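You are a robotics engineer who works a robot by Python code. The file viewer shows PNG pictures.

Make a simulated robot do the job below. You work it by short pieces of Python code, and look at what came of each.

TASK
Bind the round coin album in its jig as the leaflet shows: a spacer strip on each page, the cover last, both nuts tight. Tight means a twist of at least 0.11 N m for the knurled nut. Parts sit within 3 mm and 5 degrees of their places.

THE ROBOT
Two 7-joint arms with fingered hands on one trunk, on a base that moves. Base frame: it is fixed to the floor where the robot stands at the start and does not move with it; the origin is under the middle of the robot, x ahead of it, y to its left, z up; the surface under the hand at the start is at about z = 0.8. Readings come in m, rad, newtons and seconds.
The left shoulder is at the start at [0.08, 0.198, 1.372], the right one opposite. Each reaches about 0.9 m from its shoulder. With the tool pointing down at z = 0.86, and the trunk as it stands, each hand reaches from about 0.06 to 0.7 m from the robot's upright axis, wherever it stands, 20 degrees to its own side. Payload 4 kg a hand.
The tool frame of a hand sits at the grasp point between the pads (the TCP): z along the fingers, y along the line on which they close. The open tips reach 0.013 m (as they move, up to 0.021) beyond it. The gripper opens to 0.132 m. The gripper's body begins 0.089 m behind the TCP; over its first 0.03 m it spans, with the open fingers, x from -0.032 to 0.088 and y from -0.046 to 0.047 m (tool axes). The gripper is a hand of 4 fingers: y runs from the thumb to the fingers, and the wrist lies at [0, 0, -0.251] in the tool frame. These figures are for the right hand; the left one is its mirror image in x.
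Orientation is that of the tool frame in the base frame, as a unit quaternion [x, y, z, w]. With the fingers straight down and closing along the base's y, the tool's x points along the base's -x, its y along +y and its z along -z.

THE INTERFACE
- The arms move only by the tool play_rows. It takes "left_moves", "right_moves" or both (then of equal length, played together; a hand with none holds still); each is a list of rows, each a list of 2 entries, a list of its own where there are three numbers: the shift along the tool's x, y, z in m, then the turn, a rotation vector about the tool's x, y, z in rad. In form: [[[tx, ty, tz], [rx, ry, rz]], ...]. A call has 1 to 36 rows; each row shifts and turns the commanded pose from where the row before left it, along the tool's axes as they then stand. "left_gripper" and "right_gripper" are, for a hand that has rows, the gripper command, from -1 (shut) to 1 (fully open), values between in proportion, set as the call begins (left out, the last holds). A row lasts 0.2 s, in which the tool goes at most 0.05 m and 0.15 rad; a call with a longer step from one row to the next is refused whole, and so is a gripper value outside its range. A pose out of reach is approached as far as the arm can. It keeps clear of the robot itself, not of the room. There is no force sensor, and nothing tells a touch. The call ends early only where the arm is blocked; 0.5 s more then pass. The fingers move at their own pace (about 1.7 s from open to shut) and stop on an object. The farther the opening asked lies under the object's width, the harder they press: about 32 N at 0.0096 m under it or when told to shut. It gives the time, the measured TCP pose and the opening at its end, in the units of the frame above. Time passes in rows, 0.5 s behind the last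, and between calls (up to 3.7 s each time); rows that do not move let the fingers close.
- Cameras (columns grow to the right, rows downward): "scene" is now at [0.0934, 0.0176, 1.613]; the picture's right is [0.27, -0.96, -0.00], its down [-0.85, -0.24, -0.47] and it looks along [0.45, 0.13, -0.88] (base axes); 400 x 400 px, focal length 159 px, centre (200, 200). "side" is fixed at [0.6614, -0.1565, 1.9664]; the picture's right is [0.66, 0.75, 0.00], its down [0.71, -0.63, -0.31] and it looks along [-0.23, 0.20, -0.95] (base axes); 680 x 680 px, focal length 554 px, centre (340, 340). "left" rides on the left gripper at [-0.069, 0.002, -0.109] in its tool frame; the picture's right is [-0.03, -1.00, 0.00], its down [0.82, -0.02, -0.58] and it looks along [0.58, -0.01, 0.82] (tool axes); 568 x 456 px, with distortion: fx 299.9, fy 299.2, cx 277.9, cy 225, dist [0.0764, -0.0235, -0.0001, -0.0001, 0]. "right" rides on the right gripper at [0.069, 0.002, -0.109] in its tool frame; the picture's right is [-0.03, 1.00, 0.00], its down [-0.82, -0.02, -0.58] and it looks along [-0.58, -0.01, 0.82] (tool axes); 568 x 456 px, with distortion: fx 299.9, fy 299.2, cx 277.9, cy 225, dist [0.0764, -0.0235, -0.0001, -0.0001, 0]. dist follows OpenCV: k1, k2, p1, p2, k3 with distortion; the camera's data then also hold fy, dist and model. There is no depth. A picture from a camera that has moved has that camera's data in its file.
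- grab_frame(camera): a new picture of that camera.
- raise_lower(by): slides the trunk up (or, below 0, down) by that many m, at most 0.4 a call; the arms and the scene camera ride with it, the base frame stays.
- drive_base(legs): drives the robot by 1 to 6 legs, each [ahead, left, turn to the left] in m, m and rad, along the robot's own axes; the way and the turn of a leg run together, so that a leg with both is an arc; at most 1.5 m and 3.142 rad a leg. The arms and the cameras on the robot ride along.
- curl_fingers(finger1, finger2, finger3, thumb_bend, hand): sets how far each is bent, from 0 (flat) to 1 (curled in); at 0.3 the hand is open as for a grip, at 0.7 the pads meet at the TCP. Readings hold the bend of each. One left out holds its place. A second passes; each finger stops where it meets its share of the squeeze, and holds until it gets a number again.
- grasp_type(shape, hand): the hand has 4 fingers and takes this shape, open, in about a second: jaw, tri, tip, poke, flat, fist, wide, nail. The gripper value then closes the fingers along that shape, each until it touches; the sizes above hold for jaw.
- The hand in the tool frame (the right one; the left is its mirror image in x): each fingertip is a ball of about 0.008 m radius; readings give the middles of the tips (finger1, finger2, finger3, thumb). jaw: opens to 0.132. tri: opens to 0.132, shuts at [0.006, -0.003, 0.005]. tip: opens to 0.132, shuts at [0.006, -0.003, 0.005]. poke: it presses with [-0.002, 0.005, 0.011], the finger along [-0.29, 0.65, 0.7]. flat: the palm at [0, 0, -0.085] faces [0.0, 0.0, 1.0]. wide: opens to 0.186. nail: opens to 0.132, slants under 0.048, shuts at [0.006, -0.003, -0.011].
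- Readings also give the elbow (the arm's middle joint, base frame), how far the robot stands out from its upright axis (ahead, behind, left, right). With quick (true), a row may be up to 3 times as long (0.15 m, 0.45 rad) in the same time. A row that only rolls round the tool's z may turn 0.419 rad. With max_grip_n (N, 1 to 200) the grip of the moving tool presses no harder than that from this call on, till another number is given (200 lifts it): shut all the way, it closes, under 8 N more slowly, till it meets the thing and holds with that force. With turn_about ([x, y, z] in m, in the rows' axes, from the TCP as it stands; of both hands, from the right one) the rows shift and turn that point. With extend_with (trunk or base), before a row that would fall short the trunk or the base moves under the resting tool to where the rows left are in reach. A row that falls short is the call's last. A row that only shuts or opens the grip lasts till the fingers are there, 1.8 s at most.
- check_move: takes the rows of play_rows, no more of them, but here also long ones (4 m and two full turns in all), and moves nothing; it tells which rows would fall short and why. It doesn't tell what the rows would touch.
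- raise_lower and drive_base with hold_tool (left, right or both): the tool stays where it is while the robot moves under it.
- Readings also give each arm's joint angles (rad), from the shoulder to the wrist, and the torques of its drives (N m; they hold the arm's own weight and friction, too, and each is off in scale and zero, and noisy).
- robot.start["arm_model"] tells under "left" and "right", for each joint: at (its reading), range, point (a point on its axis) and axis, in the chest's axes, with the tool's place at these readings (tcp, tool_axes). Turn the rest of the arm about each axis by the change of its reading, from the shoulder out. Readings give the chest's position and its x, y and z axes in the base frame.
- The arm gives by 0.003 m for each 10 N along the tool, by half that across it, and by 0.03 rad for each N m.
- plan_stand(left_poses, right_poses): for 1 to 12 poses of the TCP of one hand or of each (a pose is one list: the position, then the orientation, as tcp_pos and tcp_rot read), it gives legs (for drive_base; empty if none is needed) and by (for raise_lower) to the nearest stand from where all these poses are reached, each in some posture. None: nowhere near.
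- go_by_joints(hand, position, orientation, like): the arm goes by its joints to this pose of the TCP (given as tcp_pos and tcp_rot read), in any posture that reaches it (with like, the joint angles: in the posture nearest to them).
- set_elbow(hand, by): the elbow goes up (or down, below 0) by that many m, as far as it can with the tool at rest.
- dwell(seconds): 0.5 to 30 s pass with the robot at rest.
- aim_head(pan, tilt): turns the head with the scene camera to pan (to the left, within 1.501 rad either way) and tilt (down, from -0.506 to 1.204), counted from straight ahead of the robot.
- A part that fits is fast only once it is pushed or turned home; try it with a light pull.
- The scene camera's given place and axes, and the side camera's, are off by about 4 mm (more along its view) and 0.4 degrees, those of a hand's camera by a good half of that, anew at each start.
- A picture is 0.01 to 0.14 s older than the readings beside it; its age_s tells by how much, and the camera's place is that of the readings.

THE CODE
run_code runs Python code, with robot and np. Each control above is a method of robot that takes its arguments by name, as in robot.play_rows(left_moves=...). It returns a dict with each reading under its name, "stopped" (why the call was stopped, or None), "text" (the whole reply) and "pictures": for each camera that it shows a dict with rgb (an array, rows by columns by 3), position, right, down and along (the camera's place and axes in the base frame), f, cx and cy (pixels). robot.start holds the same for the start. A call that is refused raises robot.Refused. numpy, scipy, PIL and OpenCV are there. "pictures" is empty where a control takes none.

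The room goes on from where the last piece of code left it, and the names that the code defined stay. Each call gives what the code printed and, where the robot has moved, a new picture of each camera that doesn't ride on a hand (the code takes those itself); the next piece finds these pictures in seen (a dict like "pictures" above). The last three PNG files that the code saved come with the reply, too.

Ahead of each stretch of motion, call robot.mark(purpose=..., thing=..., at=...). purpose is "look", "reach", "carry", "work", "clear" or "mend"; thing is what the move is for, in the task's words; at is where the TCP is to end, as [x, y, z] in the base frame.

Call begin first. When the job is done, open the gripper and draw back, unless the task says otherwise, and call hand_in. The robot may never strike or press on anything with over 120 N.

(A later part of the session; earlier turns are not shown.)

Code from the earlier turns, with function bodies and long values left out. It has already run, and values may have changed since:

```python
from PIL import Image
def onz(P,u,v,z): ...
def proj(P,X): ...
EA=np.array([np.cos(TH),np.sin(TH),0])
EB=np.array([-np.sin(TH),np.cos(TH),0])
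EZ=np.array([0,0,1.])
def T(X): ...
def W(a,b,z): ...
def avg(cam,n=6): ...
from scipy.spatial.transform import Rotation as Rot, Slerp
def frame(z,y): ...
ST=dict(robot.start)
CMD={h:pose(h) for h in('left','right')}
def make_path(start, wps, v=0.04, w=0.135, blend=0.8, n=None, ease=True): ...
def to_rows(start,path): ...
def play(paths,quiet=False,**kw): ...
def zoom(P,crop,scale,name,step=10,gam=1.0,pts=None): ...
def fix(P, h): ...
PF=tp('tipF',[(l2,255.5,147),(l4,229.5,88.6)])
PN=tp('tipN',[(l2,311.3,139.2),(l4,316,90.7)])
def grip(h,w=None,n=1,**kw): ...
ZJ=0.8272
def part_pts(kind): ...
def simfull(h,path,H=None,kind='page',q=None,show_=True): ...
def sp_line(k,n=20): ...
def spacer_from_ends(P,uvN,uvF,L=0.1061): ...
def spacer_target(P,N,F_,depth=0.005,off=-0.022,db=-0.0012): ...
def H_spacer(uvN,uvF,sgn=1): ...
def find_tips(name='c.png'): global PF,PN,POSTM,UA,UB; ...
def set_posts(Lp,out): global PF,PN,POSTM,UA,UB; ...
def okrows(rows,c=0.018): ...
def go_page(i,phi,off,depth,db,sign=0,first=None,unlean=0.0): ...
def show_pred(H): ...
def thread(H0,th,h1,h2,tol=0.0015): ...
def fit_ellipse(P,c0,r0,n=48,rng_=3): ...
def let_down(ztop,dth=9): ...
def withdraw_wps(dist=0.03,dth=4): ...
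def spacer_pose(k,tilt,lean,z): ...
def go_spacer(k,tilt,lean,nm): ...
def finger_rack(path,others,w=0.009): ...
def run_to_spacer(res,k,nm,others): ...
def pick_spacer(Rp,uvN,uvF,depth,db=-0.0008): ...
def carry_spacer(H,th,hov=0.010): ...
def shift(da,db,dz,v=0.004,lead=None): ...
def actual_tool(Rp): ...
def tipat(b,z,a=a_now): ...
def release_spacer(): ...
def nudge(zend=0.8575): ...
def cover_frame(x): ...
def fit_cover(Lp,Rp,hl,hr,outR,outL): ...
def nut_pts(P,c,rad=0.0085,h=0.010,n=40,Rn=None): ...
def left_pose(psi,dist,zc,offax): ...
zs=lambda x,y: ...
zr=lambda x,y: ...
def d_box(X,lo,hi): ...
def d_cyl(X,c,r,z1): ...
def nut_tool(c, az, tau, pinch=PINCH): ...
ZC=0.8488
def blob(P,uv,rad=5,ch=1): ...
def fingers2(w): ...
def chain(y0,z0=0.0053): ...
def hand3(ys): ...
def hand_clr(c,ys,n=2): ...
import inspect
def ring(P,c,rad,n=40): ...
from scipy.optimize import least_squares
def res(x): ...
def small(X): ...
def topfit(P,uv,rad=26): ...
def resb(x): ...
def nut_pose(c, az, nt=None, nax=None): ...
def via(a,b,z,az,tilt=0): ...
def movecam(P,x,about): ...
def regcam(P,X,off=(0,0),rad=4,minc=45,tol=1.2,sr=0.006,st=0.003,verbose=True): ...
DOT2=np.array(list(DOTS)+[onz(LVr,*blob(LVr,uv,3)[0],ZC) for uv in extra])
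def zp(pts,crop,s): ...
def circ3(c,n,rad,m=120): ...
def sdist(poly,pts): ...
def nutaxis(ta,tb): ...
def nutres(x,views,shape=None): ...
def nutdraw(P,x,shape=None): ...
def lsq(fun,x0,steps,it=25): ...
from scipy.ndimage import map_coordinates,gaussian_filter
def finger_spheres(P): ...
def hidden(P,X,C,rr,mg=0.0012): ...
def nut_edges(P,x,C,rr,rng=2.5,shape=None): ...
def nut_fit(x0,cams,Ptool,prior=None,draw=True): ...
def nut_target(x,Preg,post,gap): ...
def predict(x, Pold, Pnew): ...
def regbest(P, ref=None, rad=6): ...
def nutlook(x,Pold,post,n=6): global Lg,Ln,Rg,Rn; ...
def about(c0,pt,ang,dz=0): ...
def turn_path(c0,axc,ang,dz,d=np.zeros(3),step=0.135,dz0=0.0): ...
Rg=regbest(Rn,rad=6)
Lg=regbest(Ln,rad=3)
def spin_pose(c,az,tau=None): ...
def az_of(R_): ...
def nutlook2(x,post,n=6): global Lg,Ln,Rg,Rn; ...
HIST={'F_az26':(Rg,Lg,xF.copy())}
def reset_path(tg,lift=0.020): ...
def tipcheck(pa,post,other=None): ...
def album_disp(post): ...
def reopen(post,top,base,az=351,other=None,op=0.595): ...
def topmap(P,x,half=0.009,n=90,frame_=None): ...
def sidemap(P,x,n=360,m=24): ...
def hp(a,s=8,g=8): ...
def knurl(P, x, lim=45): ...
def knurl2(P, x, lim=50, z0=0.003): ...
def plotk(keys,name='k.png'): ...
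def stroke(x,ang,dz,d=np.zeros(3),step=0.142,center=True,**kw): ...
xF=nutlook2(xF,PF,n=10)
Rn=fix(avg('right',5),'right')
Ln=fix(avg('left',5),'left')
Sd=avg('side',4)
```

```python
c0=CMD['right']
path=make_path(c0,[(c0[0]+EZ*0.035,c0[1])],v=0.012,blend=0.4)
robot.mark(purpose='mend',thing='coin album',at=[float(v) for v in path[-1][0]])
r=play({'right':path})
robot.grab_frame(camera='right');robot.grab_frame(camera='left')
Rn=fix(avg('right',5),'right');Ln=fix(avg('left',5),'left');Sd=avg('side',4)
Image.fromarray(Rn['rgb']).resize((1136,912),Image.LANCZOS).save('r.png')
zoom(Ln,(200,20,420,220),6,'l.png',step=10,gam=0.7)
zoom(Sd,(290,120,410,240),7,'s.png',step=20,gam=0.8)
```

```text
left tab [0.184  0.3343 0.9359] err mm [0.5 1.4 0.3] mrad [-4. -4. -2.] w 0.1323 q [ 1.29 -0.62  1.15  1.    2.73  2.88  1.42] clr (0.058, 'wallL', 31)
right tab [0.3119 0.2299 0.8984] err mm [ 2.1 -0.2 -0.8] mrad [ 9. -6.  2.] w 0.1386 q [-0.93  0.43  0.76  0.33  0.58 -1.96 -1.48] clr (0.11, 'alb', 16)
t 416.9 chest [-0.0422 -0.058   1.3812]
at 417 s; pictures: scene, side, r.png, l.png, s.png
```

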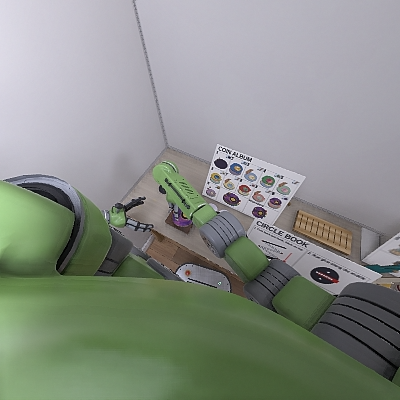

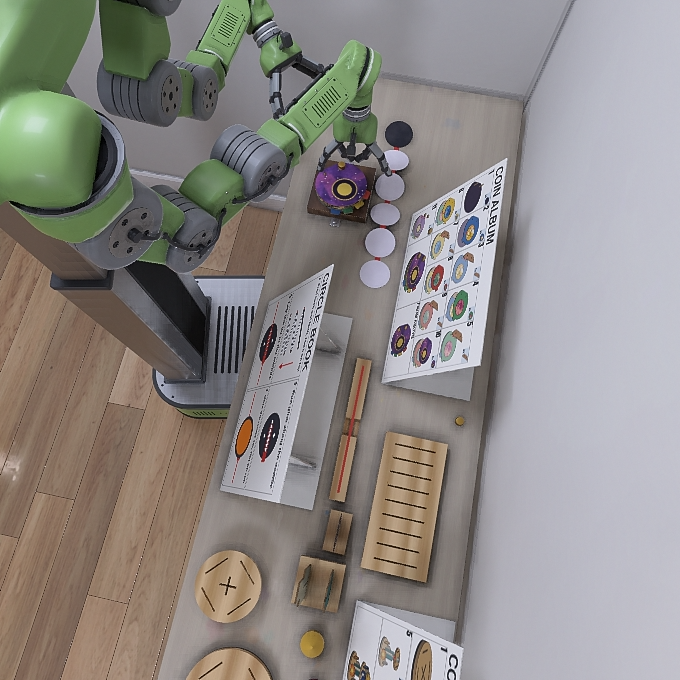

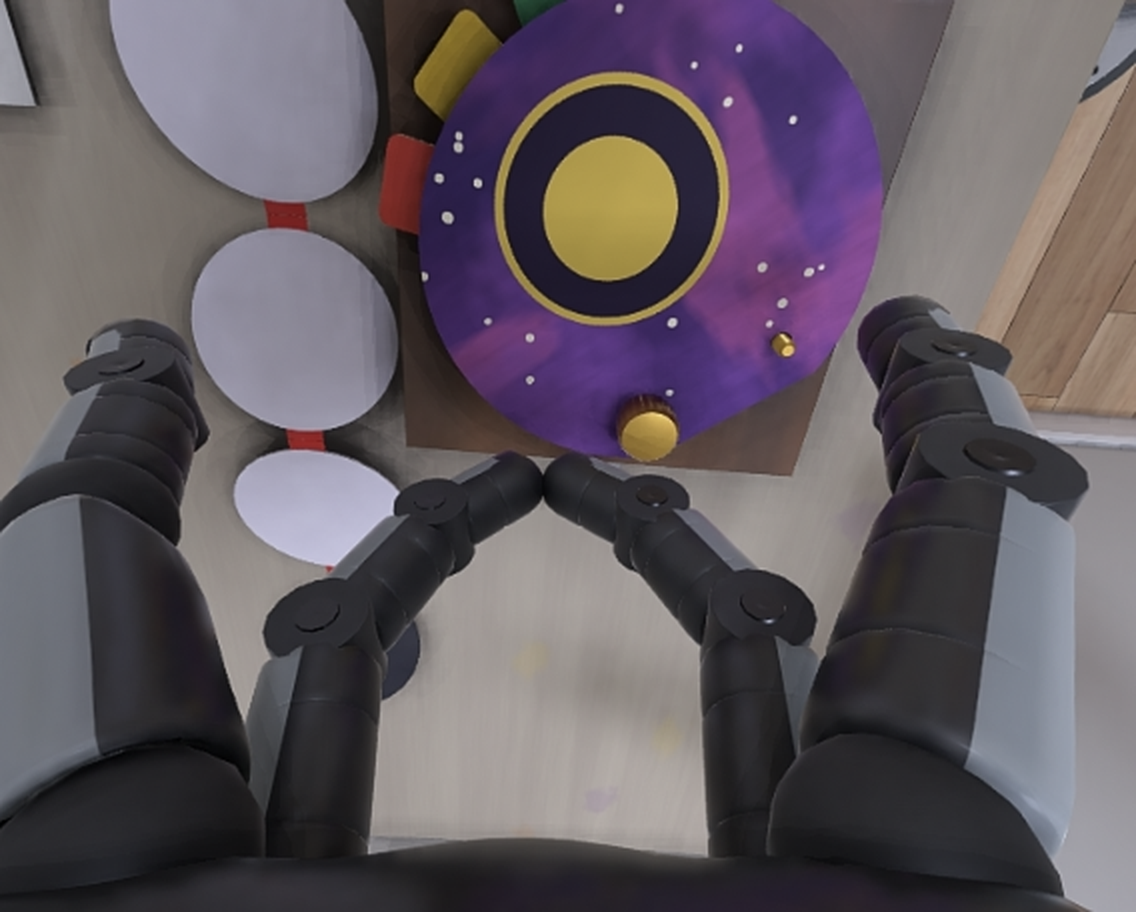

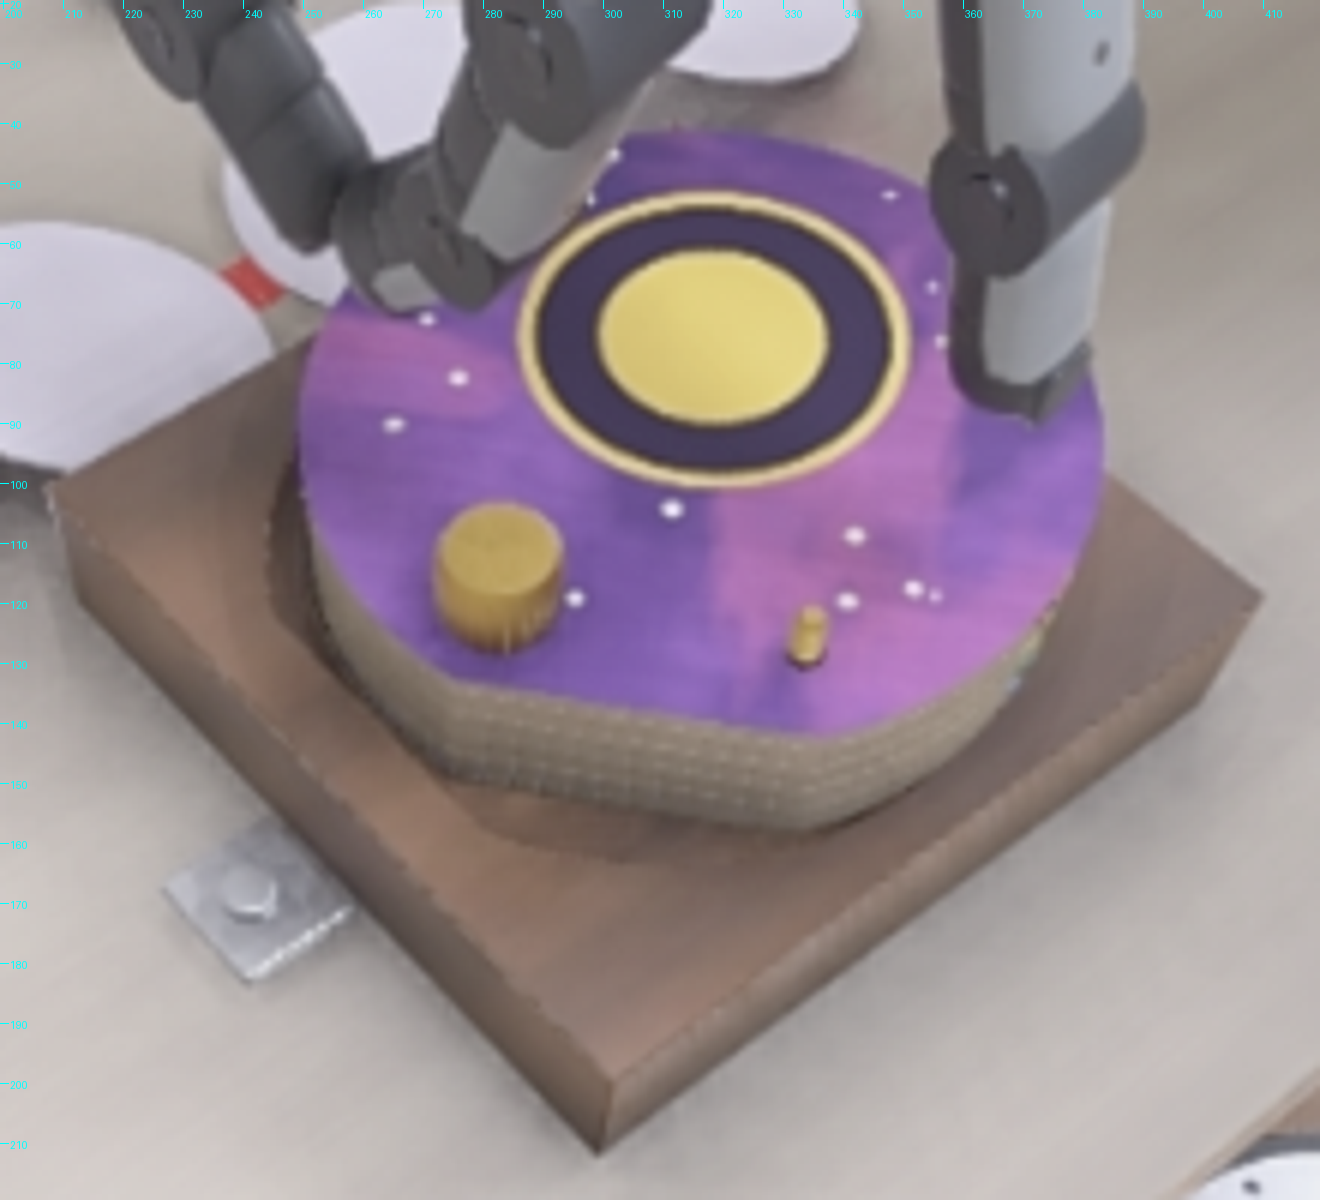

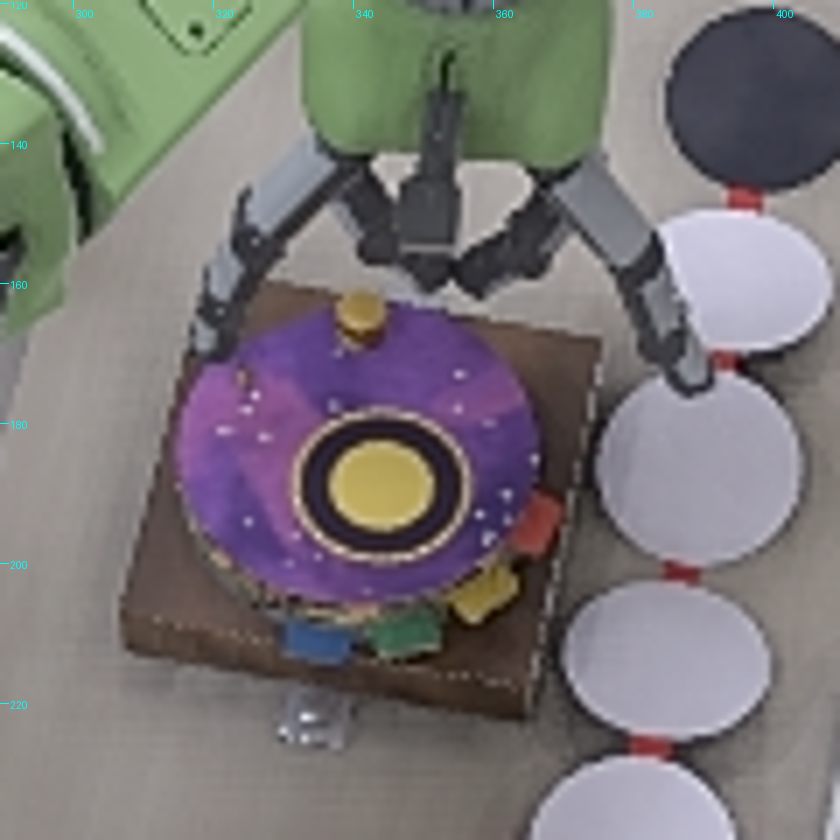

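```python
rp={0:(529,338),1:(529,380),2:(672,323),3:(762,267),4:(808,272),5:(782,303),6:(769,324),7:(669,392),9:(488,321),10:(447,217),11:(439,178),12:(477,183),14:(694,65),15:(727,101),16:(739,48),17:(793,120)}
lp={0:(458,378),1:(394,424),2:(671,509),3:(855,536),4:(913,589),5:(848,601),7:(574,598),9:(428,319),13:(890,195)}
ro={k:blob(Rn,np.array(v)/2-0.25,4)[0] for k,v in rp.items()};lo={k:blob(Ln,zp([v],(200,20),6)[0],3)[0] for k,v in lp.items()}
AB=DOT2.mean(0)
def apose(x,X): return AB+(X-AB)@Rot.from_rotvec(x[:3]).as_matrix().T+x[3:6]
def album_fit(x0,obsL,obsR,PL,PR):
    def res(x):
        out=[(proj(PL,apose(x,DOT2[list(obsL)]))-np.array(list(obsL.values()))).ravel()/0.25]
        out.append((proj(movecam(PR,x[6:],AB),apose(x,DOT2[list(obsR)]))-np.array(list(obsR.values()))).ravel()/0.4)
        return np.r_[np.concatenate(out),x[6:9]/0.006,x[9:]/0.003]
    f=least_squares(res,np.r_[x0[:6],np.zeros(6)],x_scale=0.001,loss='soft_l1');return f.x,np.abs(f.fun).max()
xa_,e=album_fit(np.array([0,0,0.5,-0.005,0,0.004]),lo,ro,Ln,Rn)
Ra=Rot.from_rotvec(xa_[:3]).as_matrix();print('rot deg',np.degrees(T(xa_[:3])),'normal',T(Ra@EZ),'shift',T(xa_[3:6]),'cam corr',np.round(xa_[6:9]*1000,1),np.round(T(xa_[9:])*1000,1),e)
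print('posts',T(apose(xa_,np.array([PF,PN]))))
# outline of the cover, from the picture taken when it lay in place
P0=HIST['F_start5'][1]
zoom(P0,(200,20,420,220),6,'l.png',step=10,gam=0.7)
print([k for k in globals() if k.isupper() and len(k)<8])
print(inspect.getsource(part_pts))
```

```text
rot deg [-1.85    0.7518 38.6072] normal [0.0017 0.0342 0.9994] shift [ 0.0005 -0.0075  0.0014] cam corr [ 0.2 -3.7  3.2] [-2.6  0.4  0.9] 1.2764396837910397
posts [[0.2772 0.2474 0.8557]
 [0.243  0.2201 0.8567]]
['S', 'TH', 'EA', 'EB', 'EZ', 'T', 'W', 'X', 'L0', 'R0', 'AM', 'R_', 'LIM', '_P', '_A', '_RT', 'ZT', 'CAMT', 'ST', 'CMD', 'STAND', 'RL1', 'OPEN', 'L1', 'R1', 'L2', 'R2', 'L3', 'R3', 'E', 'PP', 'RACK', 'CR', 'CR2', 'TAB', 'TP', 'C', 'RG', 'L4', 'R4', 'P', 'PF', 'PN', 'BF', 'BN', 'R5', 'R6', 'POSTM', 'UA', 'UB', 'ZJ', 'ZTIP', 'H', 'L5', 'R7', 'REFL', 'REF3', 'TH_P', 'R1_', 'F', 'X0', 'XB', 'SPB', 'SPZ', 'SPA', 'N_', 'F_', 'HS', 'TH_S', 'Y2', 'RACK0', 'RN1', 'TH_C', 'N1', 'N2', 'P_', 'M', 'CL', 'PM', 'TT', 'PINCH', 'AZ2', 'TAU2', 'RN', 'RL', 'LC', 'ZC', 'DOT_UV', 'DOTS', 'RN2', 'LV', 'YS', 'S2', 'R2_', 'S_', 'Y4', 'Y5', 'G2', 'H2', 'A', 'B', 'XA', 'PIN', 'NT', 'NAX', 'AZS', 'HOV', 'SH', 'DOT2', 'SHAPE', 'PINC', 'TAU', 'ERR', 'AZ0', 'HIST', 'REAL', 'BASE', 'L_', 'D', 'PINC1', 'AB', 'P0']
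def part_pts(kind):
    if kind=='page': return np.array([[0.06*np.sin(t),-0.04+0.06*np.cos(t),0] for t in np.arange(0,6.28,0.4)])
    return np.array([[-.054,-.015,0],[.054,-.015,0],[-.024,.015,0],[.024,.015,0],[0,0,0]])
at 417 s; pictures: l.png
```

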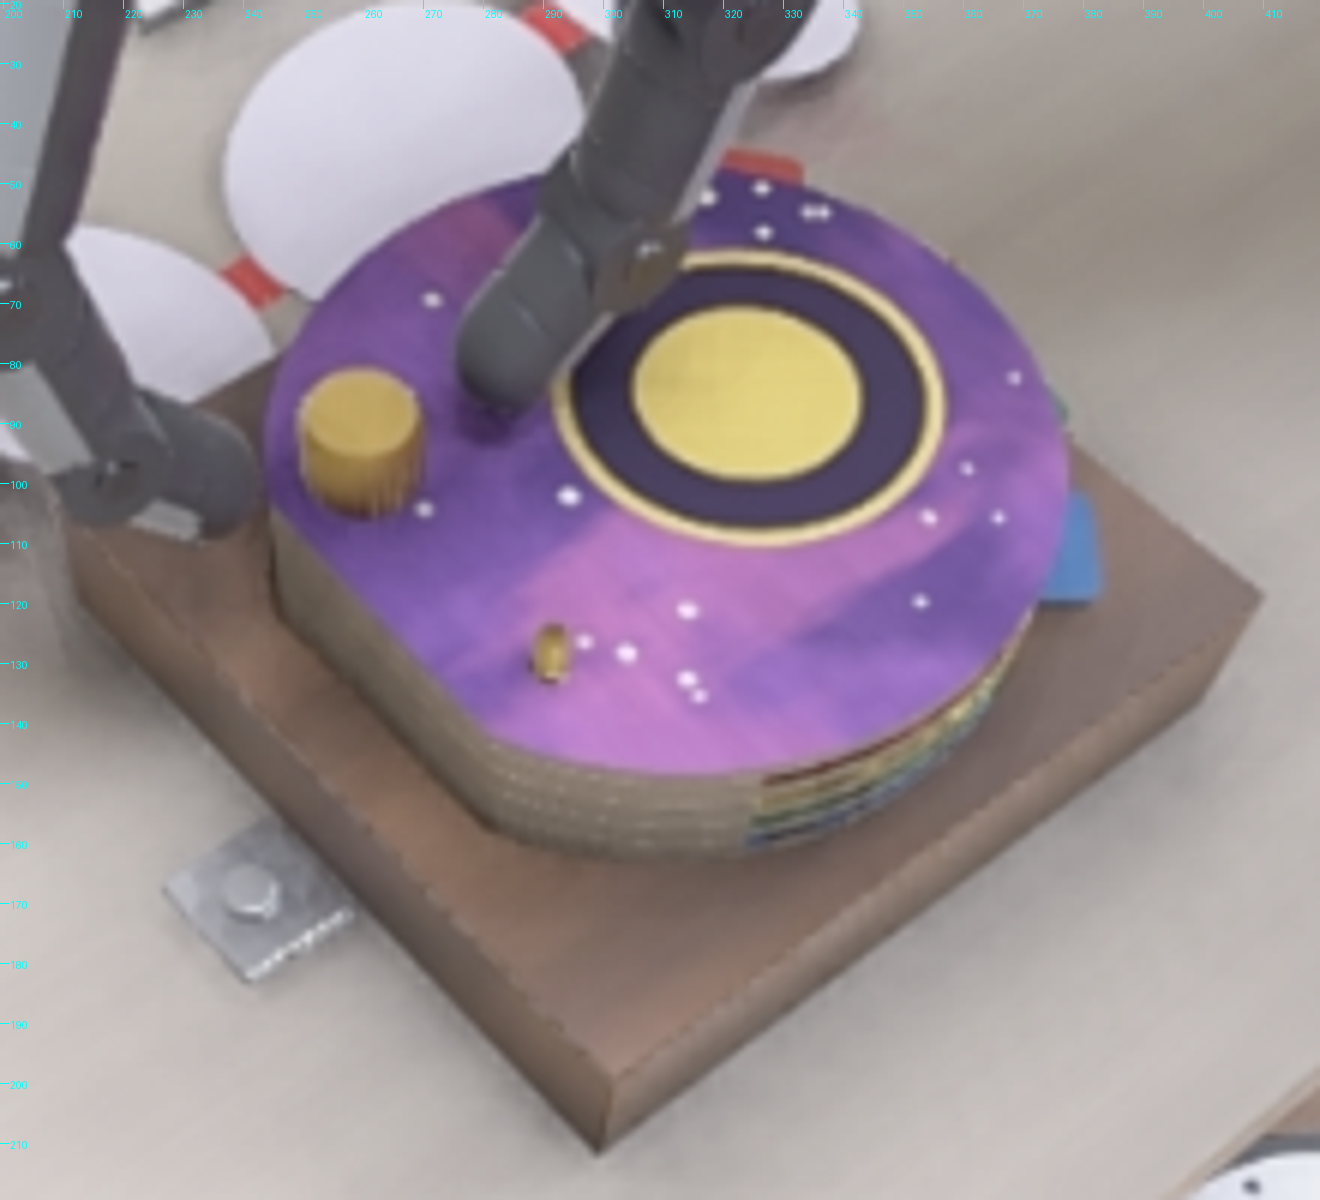

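```python
op=zp([(268,440),(290,340),(360,255),(450,200),(900,222),(1000,305),(1055,390),(1068,470),(1040,580),(950,700),(820,765),(700,775),(580,765)],(200,20),6)
Xo=T(onz(P0,op[:,0],op[:,1],ZC));f=least_squares(lambda x:np.hypot(Xo[:,0]-x[0],Xo[:,1]-x[1])-x[2],[0.287,0.21,0.06]);print(f.x,np.round(1000*f.fun,1))
AC=W(f.x[0],f.x[1],ZC);AR=f.x[2]
fl=zp([(275,520),(480,730)],(200,20),6);print('flat',T(onz(P0,fl[:,0],fl[:,1],ZC)));print('ZJ',ZJ)
# tabs in the album's frame
Rn_c=movecam(Rn,xa_[6:],AB)
for nm,uv,z in(('red',(396,135),0.846),('red',(381,225),0.846),('red',(420,233),0.846),('yellow',(415,83),0.841)):
    X=onz(Rn_c,uv[0]/2,uv[1]/2,z+0.002);Y=T(AB+(X-AB-xa_[3:6])@Ra-AC);print(nm,round(np.degrees(np.arctan2(Y[1],Y[0])),1),round(np.hypot(Y[0],Y[1]),4))
Cn=apose(xa_,AC);print('centre now',T(Cn))
nrm=Ra@EZ;ya=Ra@EA
Rg_=frame(-nrm,-ya);print('az',az_of(Rg_))
OFFR=W(0.0005,0.002,0.002)     # where the right hand really stands against its command, in the left camera's frame
GA=(Cn-nrm*0.0075+nrm*0.005-OFFR,Rg_)
c0=CMD['right']
path=make_path(c0,[(GA[0]+EZ*0.05,GA[1],0.008),(GA[0]+EZ*0.025,GA[1],0.006)],v=0.01,w=0.1,blend=0.5);print(len(path))
rows=simfull('right',path+[GA],None,show_=3);print(robot.check_move(right_moves=to_rows(CMD['right'],path+[GA]))['text'])
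```

```text
[0.2876 0.2102 0.0597] [-0.6  0.2  0.1 -0.   0.6  0.   0.3 -0.5 -1.3  0.3  1.1 -0.1  0. ]
flat [[0.3103 0.2651 0.8488]
 [0.263  0.2641 0.8488]]
ZJ 0.8272
red -59.2 0.0686
red -41.3 0.0692
red -40.9 0.0592
yellow -68.7 0.0698
centre now [0.2852 0.2026 0.85  ]
az 308.6276075157839
12
0 [0.308 0.229 0.899] (0.112, 'alb', 16) part 9 0 col 0.092 e 0.000 dq 0.03 [-0.93  0.43  0.76  0.33  0.59 -1.97 -1.5 ]
3 [0.296 0.214 0.897] (0.123, 'alb', 16) part 9 0 col 0.079 e 0.000 dq 0.09 [-0.93  0.26  0.88  0.45  0.63 -2.01 -1.75]
6 [0.285 0.201 0.894] (0.136, 'alb', 16) part 9 0 col 0.072 e 0.000 dq 0.06 [-0.92  0.13  0.94  0.56  0.67 -2.03 -2.  ]
9 [0.285 0.201 0.877] (0.121, 'table', 4) part 9 0 col 0.073 e 0.000 dq 0.02 [-0.92  0.14  0.89  0.56  0.64 -1.98 -2.03]
12 [0.285 0.201 0.846] (0.089, 'table', 4) part 9 0 col 0.075 e 0.000 dq 0.08 [-0.92  0.18  0.79  0.55  0.58 -1.87 -2.09]
rows 13 min clr (0.089, 'table', 4) part 9 col 0.072 e 0.0001 dq 0.09
every row is in reach
right fingertips at the last pose, as now bent (base frame): [[0.108, 0.257, 0.841], [0.09, 0.331, 0.839], [0.094, 0.346, 0.838], [0.146, 0.405, 0.84]]
at 417 s; pictures: scene, side
```

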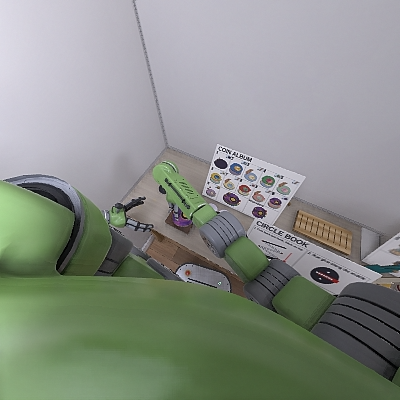

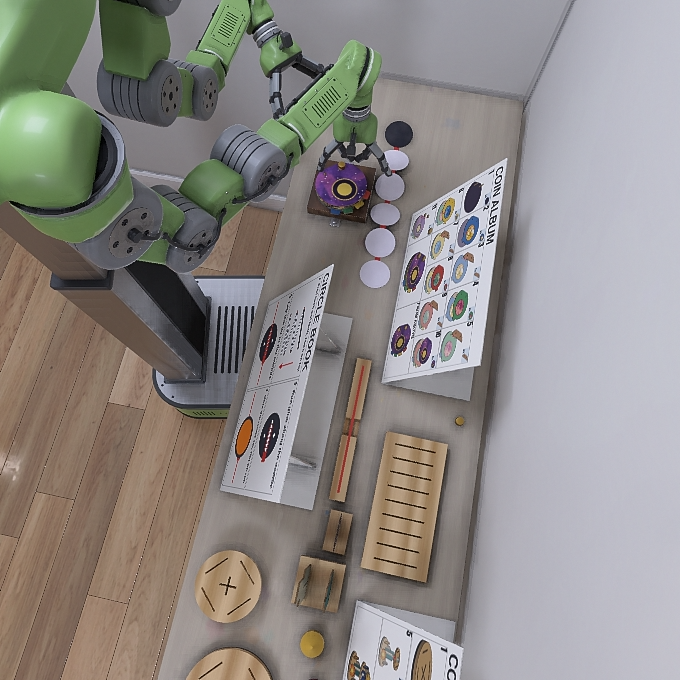

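```python
path=make_path(c0,[(GA[0]+EZ*0.05,GA[1],0.008),(GA[0]+EZ*0.03,GA[1],0.008),(GA[0],GA[1],0.008)],v=0.01,w=0.1,blend=0.6);print(len(path))
robot.mark(purpose='mend',thing='coin album',at=[float(v) for v in GA[0]])
r=play({'right':path},right_gripper=1.0,max_grip_n=8)
def alook(x,draw=True):
    global Rn,Ln
    robot.grab_frame(camera='right');robot.grab_frame(camera='left')
    Rn=fix(avg('right',5),'right');Ln=fix(avg('left',5),'left');X=apose(x,DOT2);obs=[]
    for P,rad in((Ln,3),(movecam(Rn,x[6:],AB),5)):
        uv=proj(P,X);g=gaussian_filter(P['rgb'][...,1].astype(float),1.0)-gaussian_filter(P['rgb'][...,1].astype(float),4.0);best=(-1e9,None)
        ok=(uv[:,0]>14)&(uv[:,0]<553)&(uv[:,1]>14)&(uv[:,1]<441)
        for du in np.arange(-12,12.1,1):
            for dv in np.arange(-12,12.1,1):
                s=np.clip(map_coordinates(g,[uv[ok,1]+dv,uv[ok,0]+du],order=1),0,40).sum()
                if s>best[0]: best=(s,(du,dv))
        o={}
        for i in np.nonzero(ok)[0]:
            try: b,cn=blob(P,uv[i]+best[1],rad)
            except Exception: continue
            if not np.isfinite(b).all(): continue
            px=P['rgb'][int(round(b[1])),int(round(b[0]))].astype(float)
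            if cn>45 and np.linalg.norm(b-uv[i]-best[1])<rad+0.5 and px[2]>0.85*px[0] and px[1]>0.7*px[2]: o[int(i)]=b
        obs.append(o)
    for it in range(5):
        x2,e=album_fit(x,obs[0],obs[1],Ln,Rn)
        er=[(np.linalg.norm(proj(P,apose(x2,DOT2[k]))-b)/w,j,k) for j,(P,w) in enumerate(((Ln,0.6),(movecam(Rn,x2[6:],AB),1.2))) for k,b in obs[j].items()]
        m=max(er)
        if m[0]<1: break
        del obs[m[1]][m[2]]
    Ra=Rot.from_rotvec(x2[:3]).as_matrix();Rc=movecam(Rn,x2[6:],AB)
    print('dots',len(obs[0]),len(obs[1]),'worst %.2f'%m[0],'| turn %.2f deg'%np.degrees(np.arctan2((Ra@EA)@EB,(Ra@EA)@EA)),'normal mrad',np.round(1000*T(Ra@EZ)[:2],1),'centre - nominal mm',np.round(1000*T(apose(x2,AC)-AC),2),'| centre in tool',np.round((apose(x2,AC)-Rc['toolp'])@Rc['toolR'],4),'tq',ST['right_joint torques'],'w',ST['right_grip_width'])
    if draw:
        Image.fromarray(Rn['rgb']).resize((1136,912),Image.LANCZOS).save('r.png');zoom(Ln,(200,20,420,220),5,'l.png',step=10,gam=0.7,pts=proj(Ln,apose(x2,DOT2)))
    return x2
xa_=alook(xa_)
for k in('F_start2','F_start3','F_start4b'): pass
```

```text
14
left tab [0.184  0.3343 0.9359] err mm [0.5 1.4 0.3] mrad [-4. -4. -2.] w 0.1323 q [ 1.29 -0.62  1.15  1.    2.73  2.88  1.42] clr (0.058, 'wallL', 31)
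right tab [0.2868 0.202  0.8449] err mm [ 2.   1.5 -0.6] mrad [10.  0.  1.] w 0.1317 q [-0.92  0.18  0.79  0.55  0.58 -1.86 -2.09] clr (0.089, 'table', 4)
t 420.8 chest [-0.0424 -0.0582  1.3812]
dots 16 17 worst 0.61 | turn 38.47 deg normal mrad [ 3.8 33.9] centre - nominal mm [-2.71 -7.22  1.65] | centre in tool [ 0.0008 -0.0011 -0.0044] tq [0.93, 12.61, 11.94, 7.06, -0.01, -0.25, 0.03] w 0.1317
at 421 s; pictures: scene, side, r.png, l.png
```

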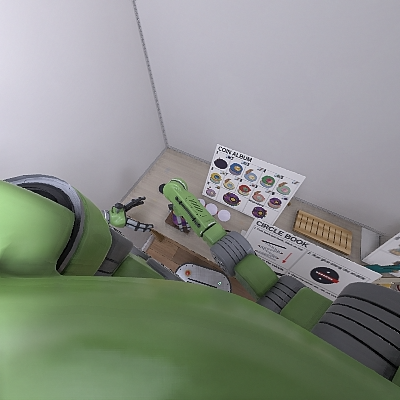

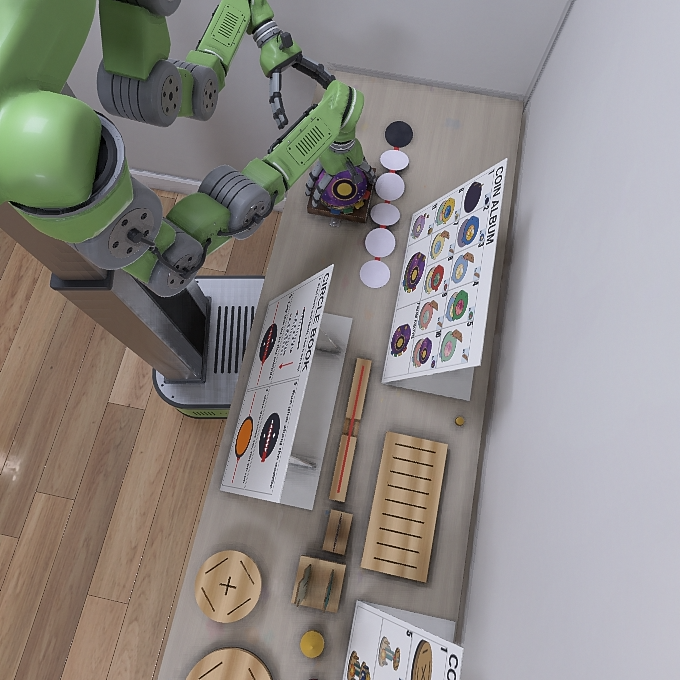

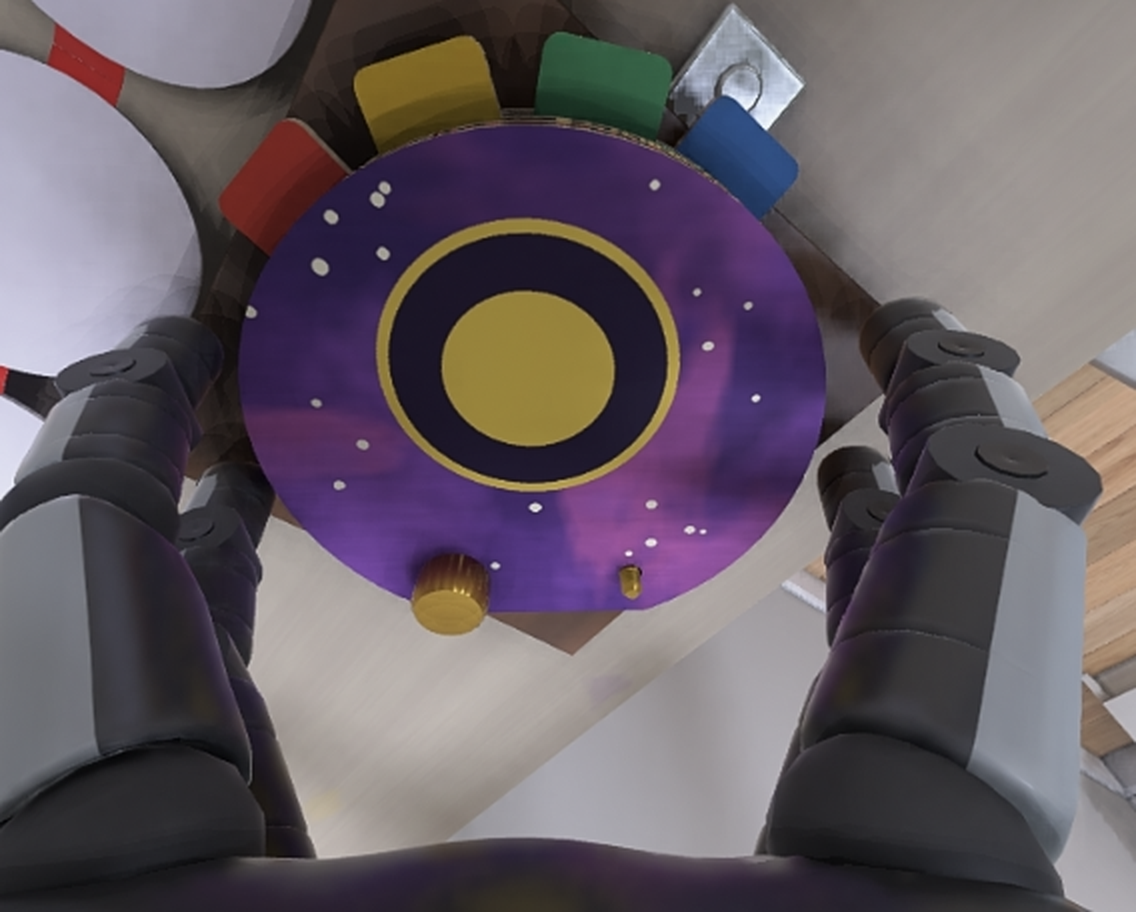

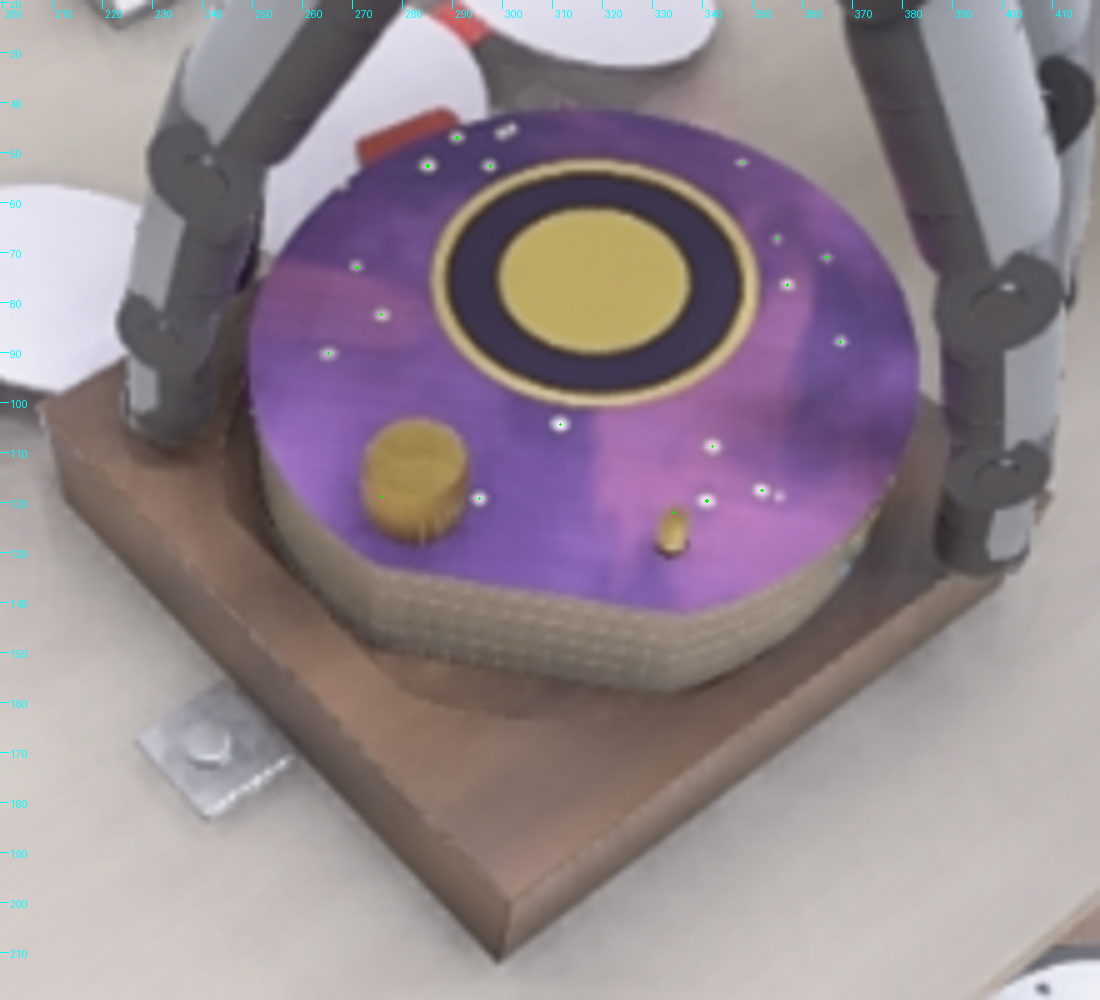

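```python
r=grip('right',0.111,n=2,max_grip_n=8)
xa_=alook(xa_)
```

```text
right width 0.1106 tips [[0.0181, 0.0616, 0.0065], [-0.0178, 0.0599, 0.0074], [-0.017, -0.0592, 0.0059], [0.0188, -0.0632, 0.0057]] stopped None
dots 3 1 worst 0.18 | turn 41.23 deg normal mrad [-38.6  66.7] centre - nominal mm [ 2.06 -9.75 -3.29] | centre in tool [-0.0024 -0.0012 -0.005 ] tq [1.64, 12.5, 11.35, 6.25, -0.27, -0.23, 0.03] w 0.1106
at 424 s; pictures: scene, side, r.png, l.png
```

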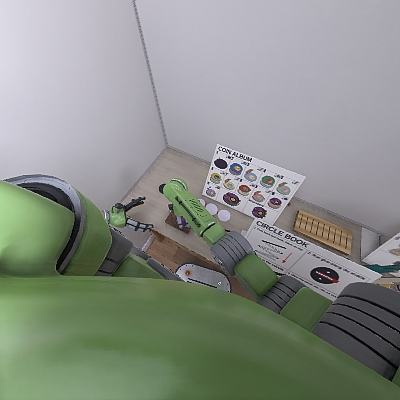

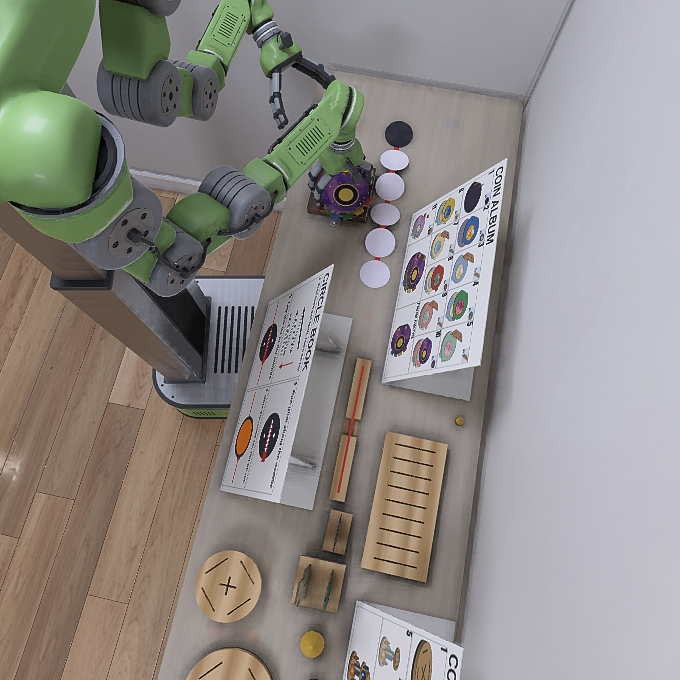

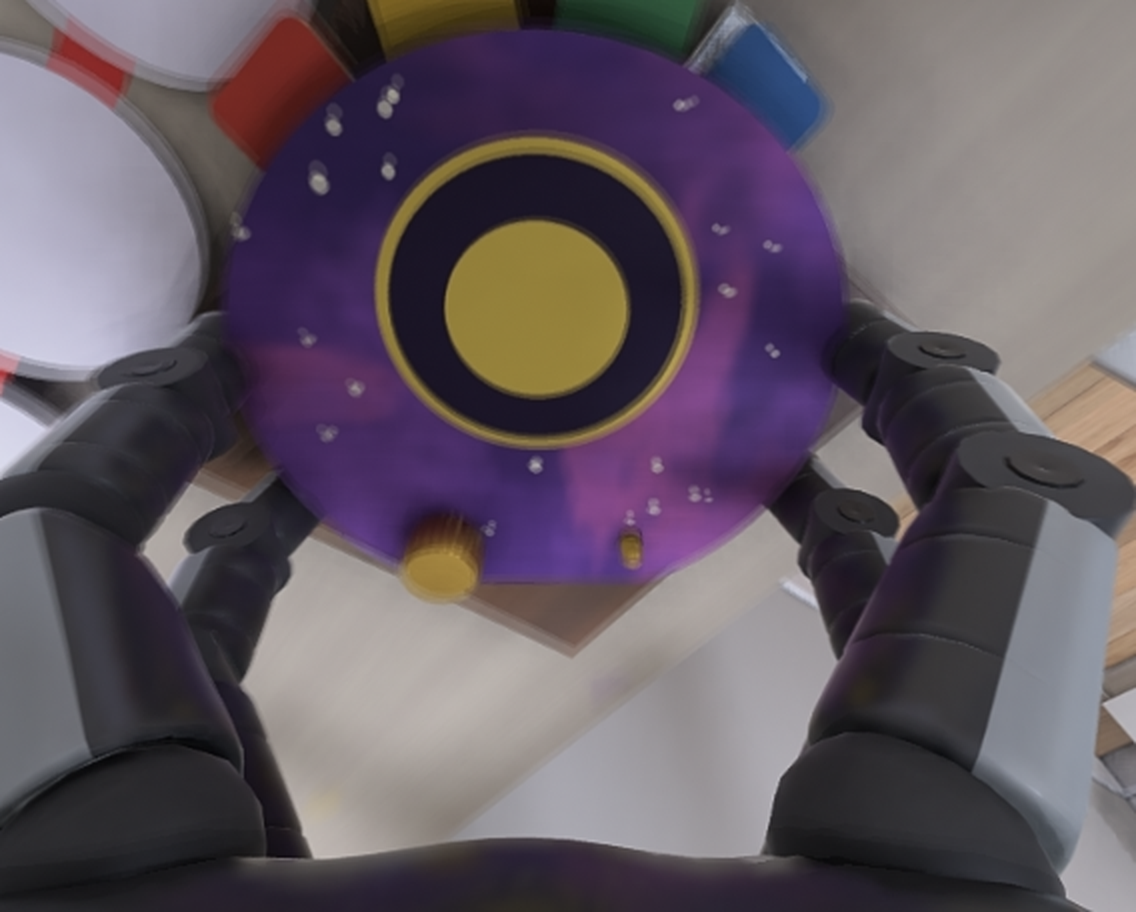

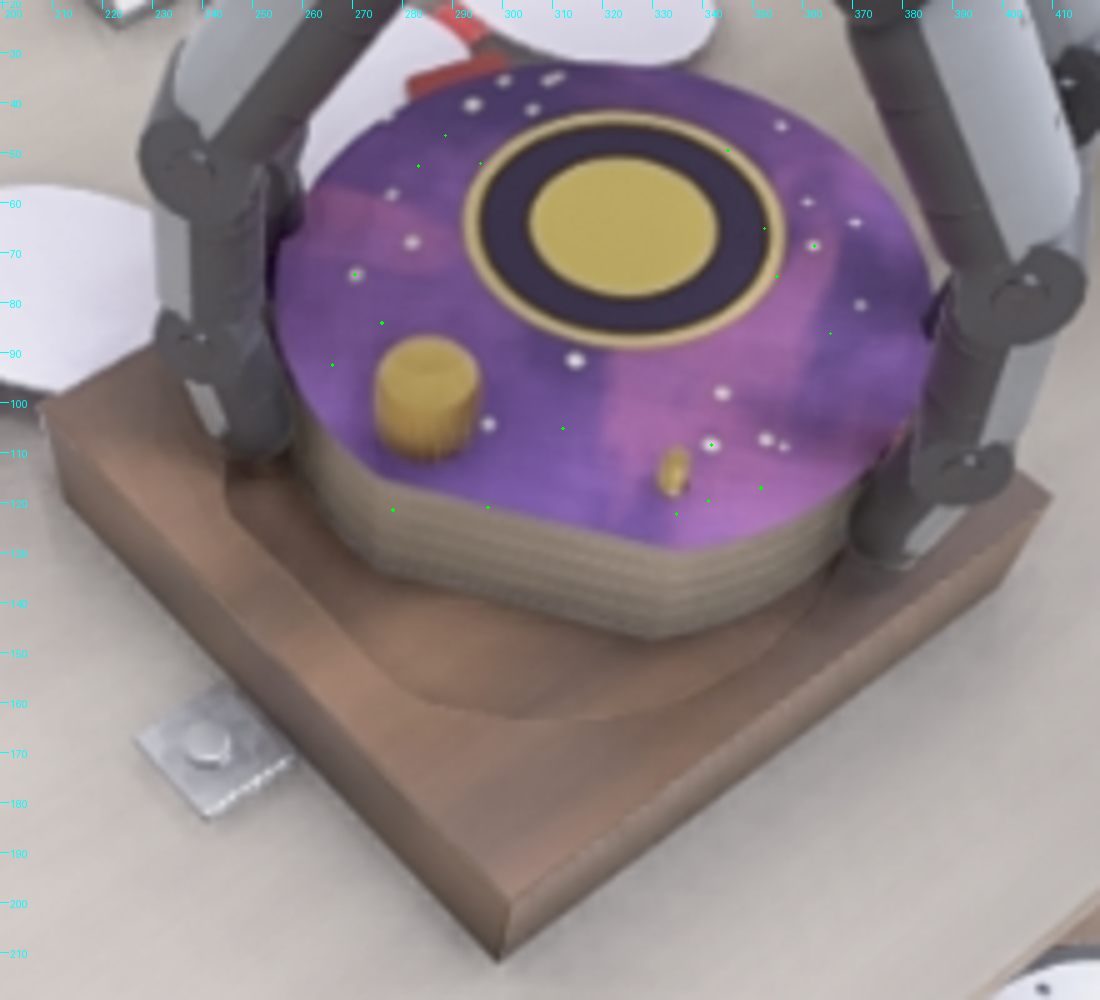

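```python
Rn=fix(avg('right',1),'right');Ln=fix(avg('left',1),'left');Rn=fix(avg('right',1),'right')
Image.fromarray(Rn['rgb']).resize((1136,912),Image.LANCZOS).save('r.png');zoom(Ln,(200,0,440,220),5,'l.png',step=10,gam=0.7)
```

```text
at 429 s; pictures: r.png, l.png
```

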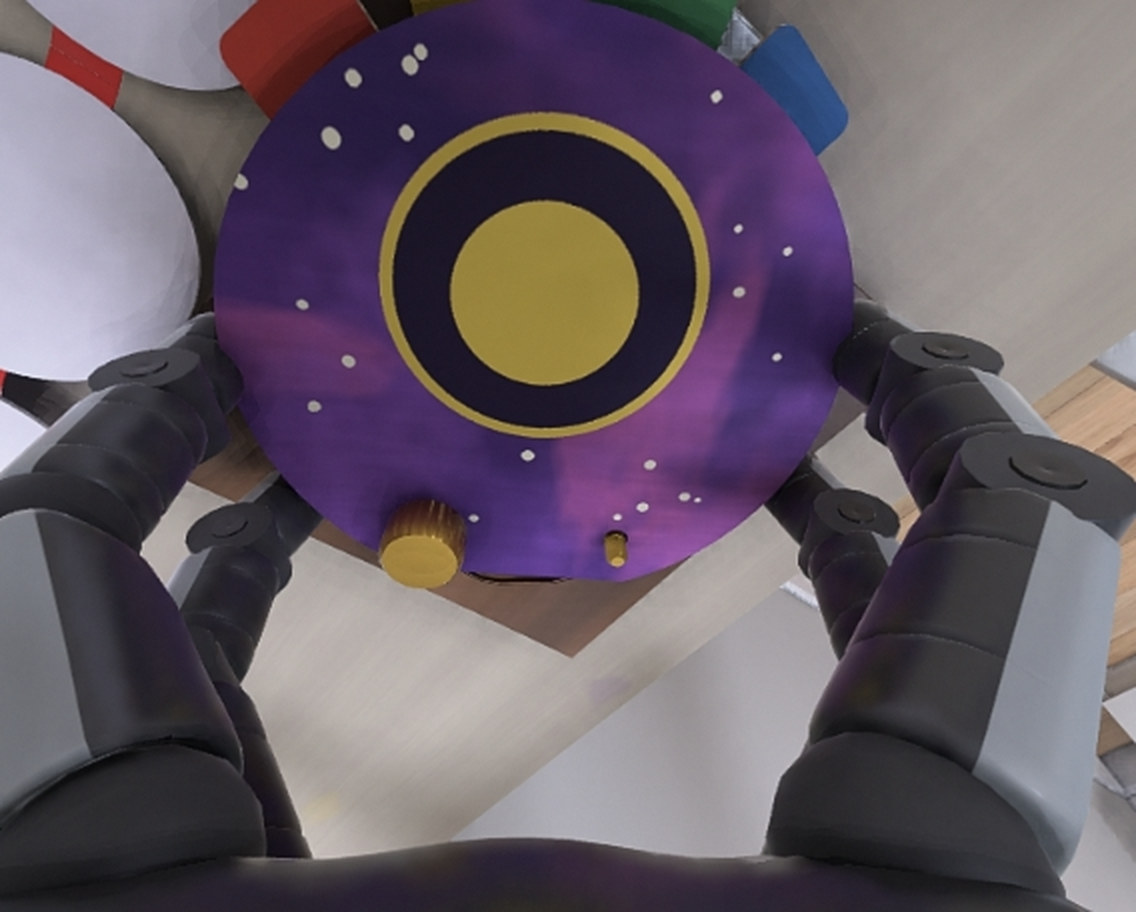

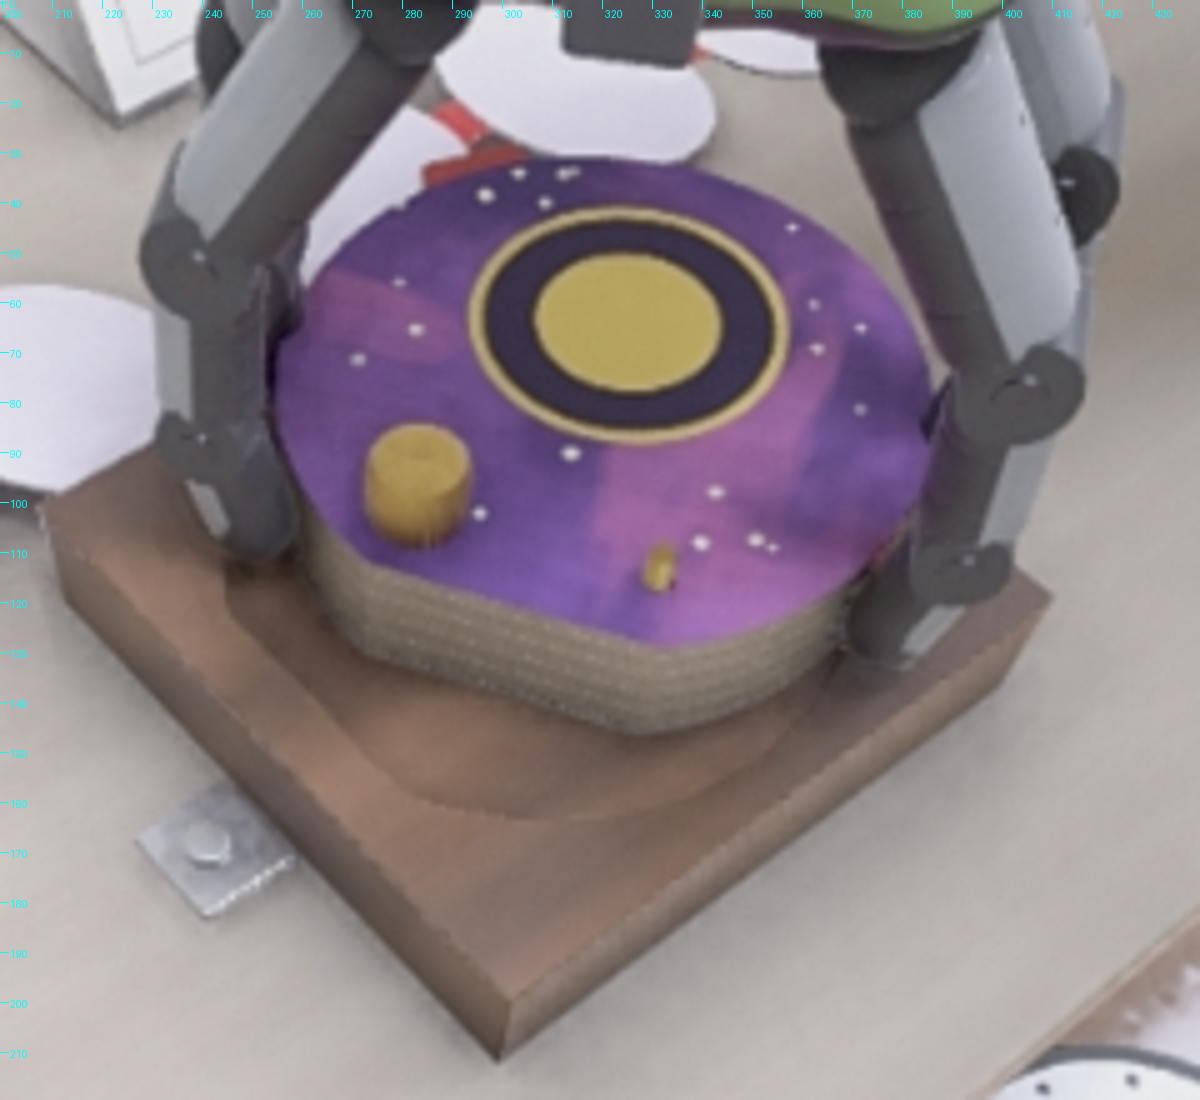

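```python
r=grip('right',0.132,n=1)
robot.grab_frame(camera='right');robot.grab_frame(camera='left')
Rn=fix(avg('right',3),'right');Ln=fix(avg('left',3),'left')
Image.fromarray(Rn['rgb']).resize((1136,912),Image.LANCZOS).save('r.png');zoom(Ln,(200,0,440,220),5,'l.png',step=10,gam=0.7)
print(ST['time'],ST['right_joint torques'])
```

```text
right width 0.1316 tips [[0.0181, 0.0739, 0.0056], [-0.018, 0.0734, 0.0054], [-0.0187, -0.0741, 0.0061], [0.0187, -0.0733, 0.0049]] stopped None
433.4 [1.38, 12.89, 12.06, 6.87, -0.02, -0.16, -0.04]
at 433 s; pictures: scene, side, r.png, l.png
```

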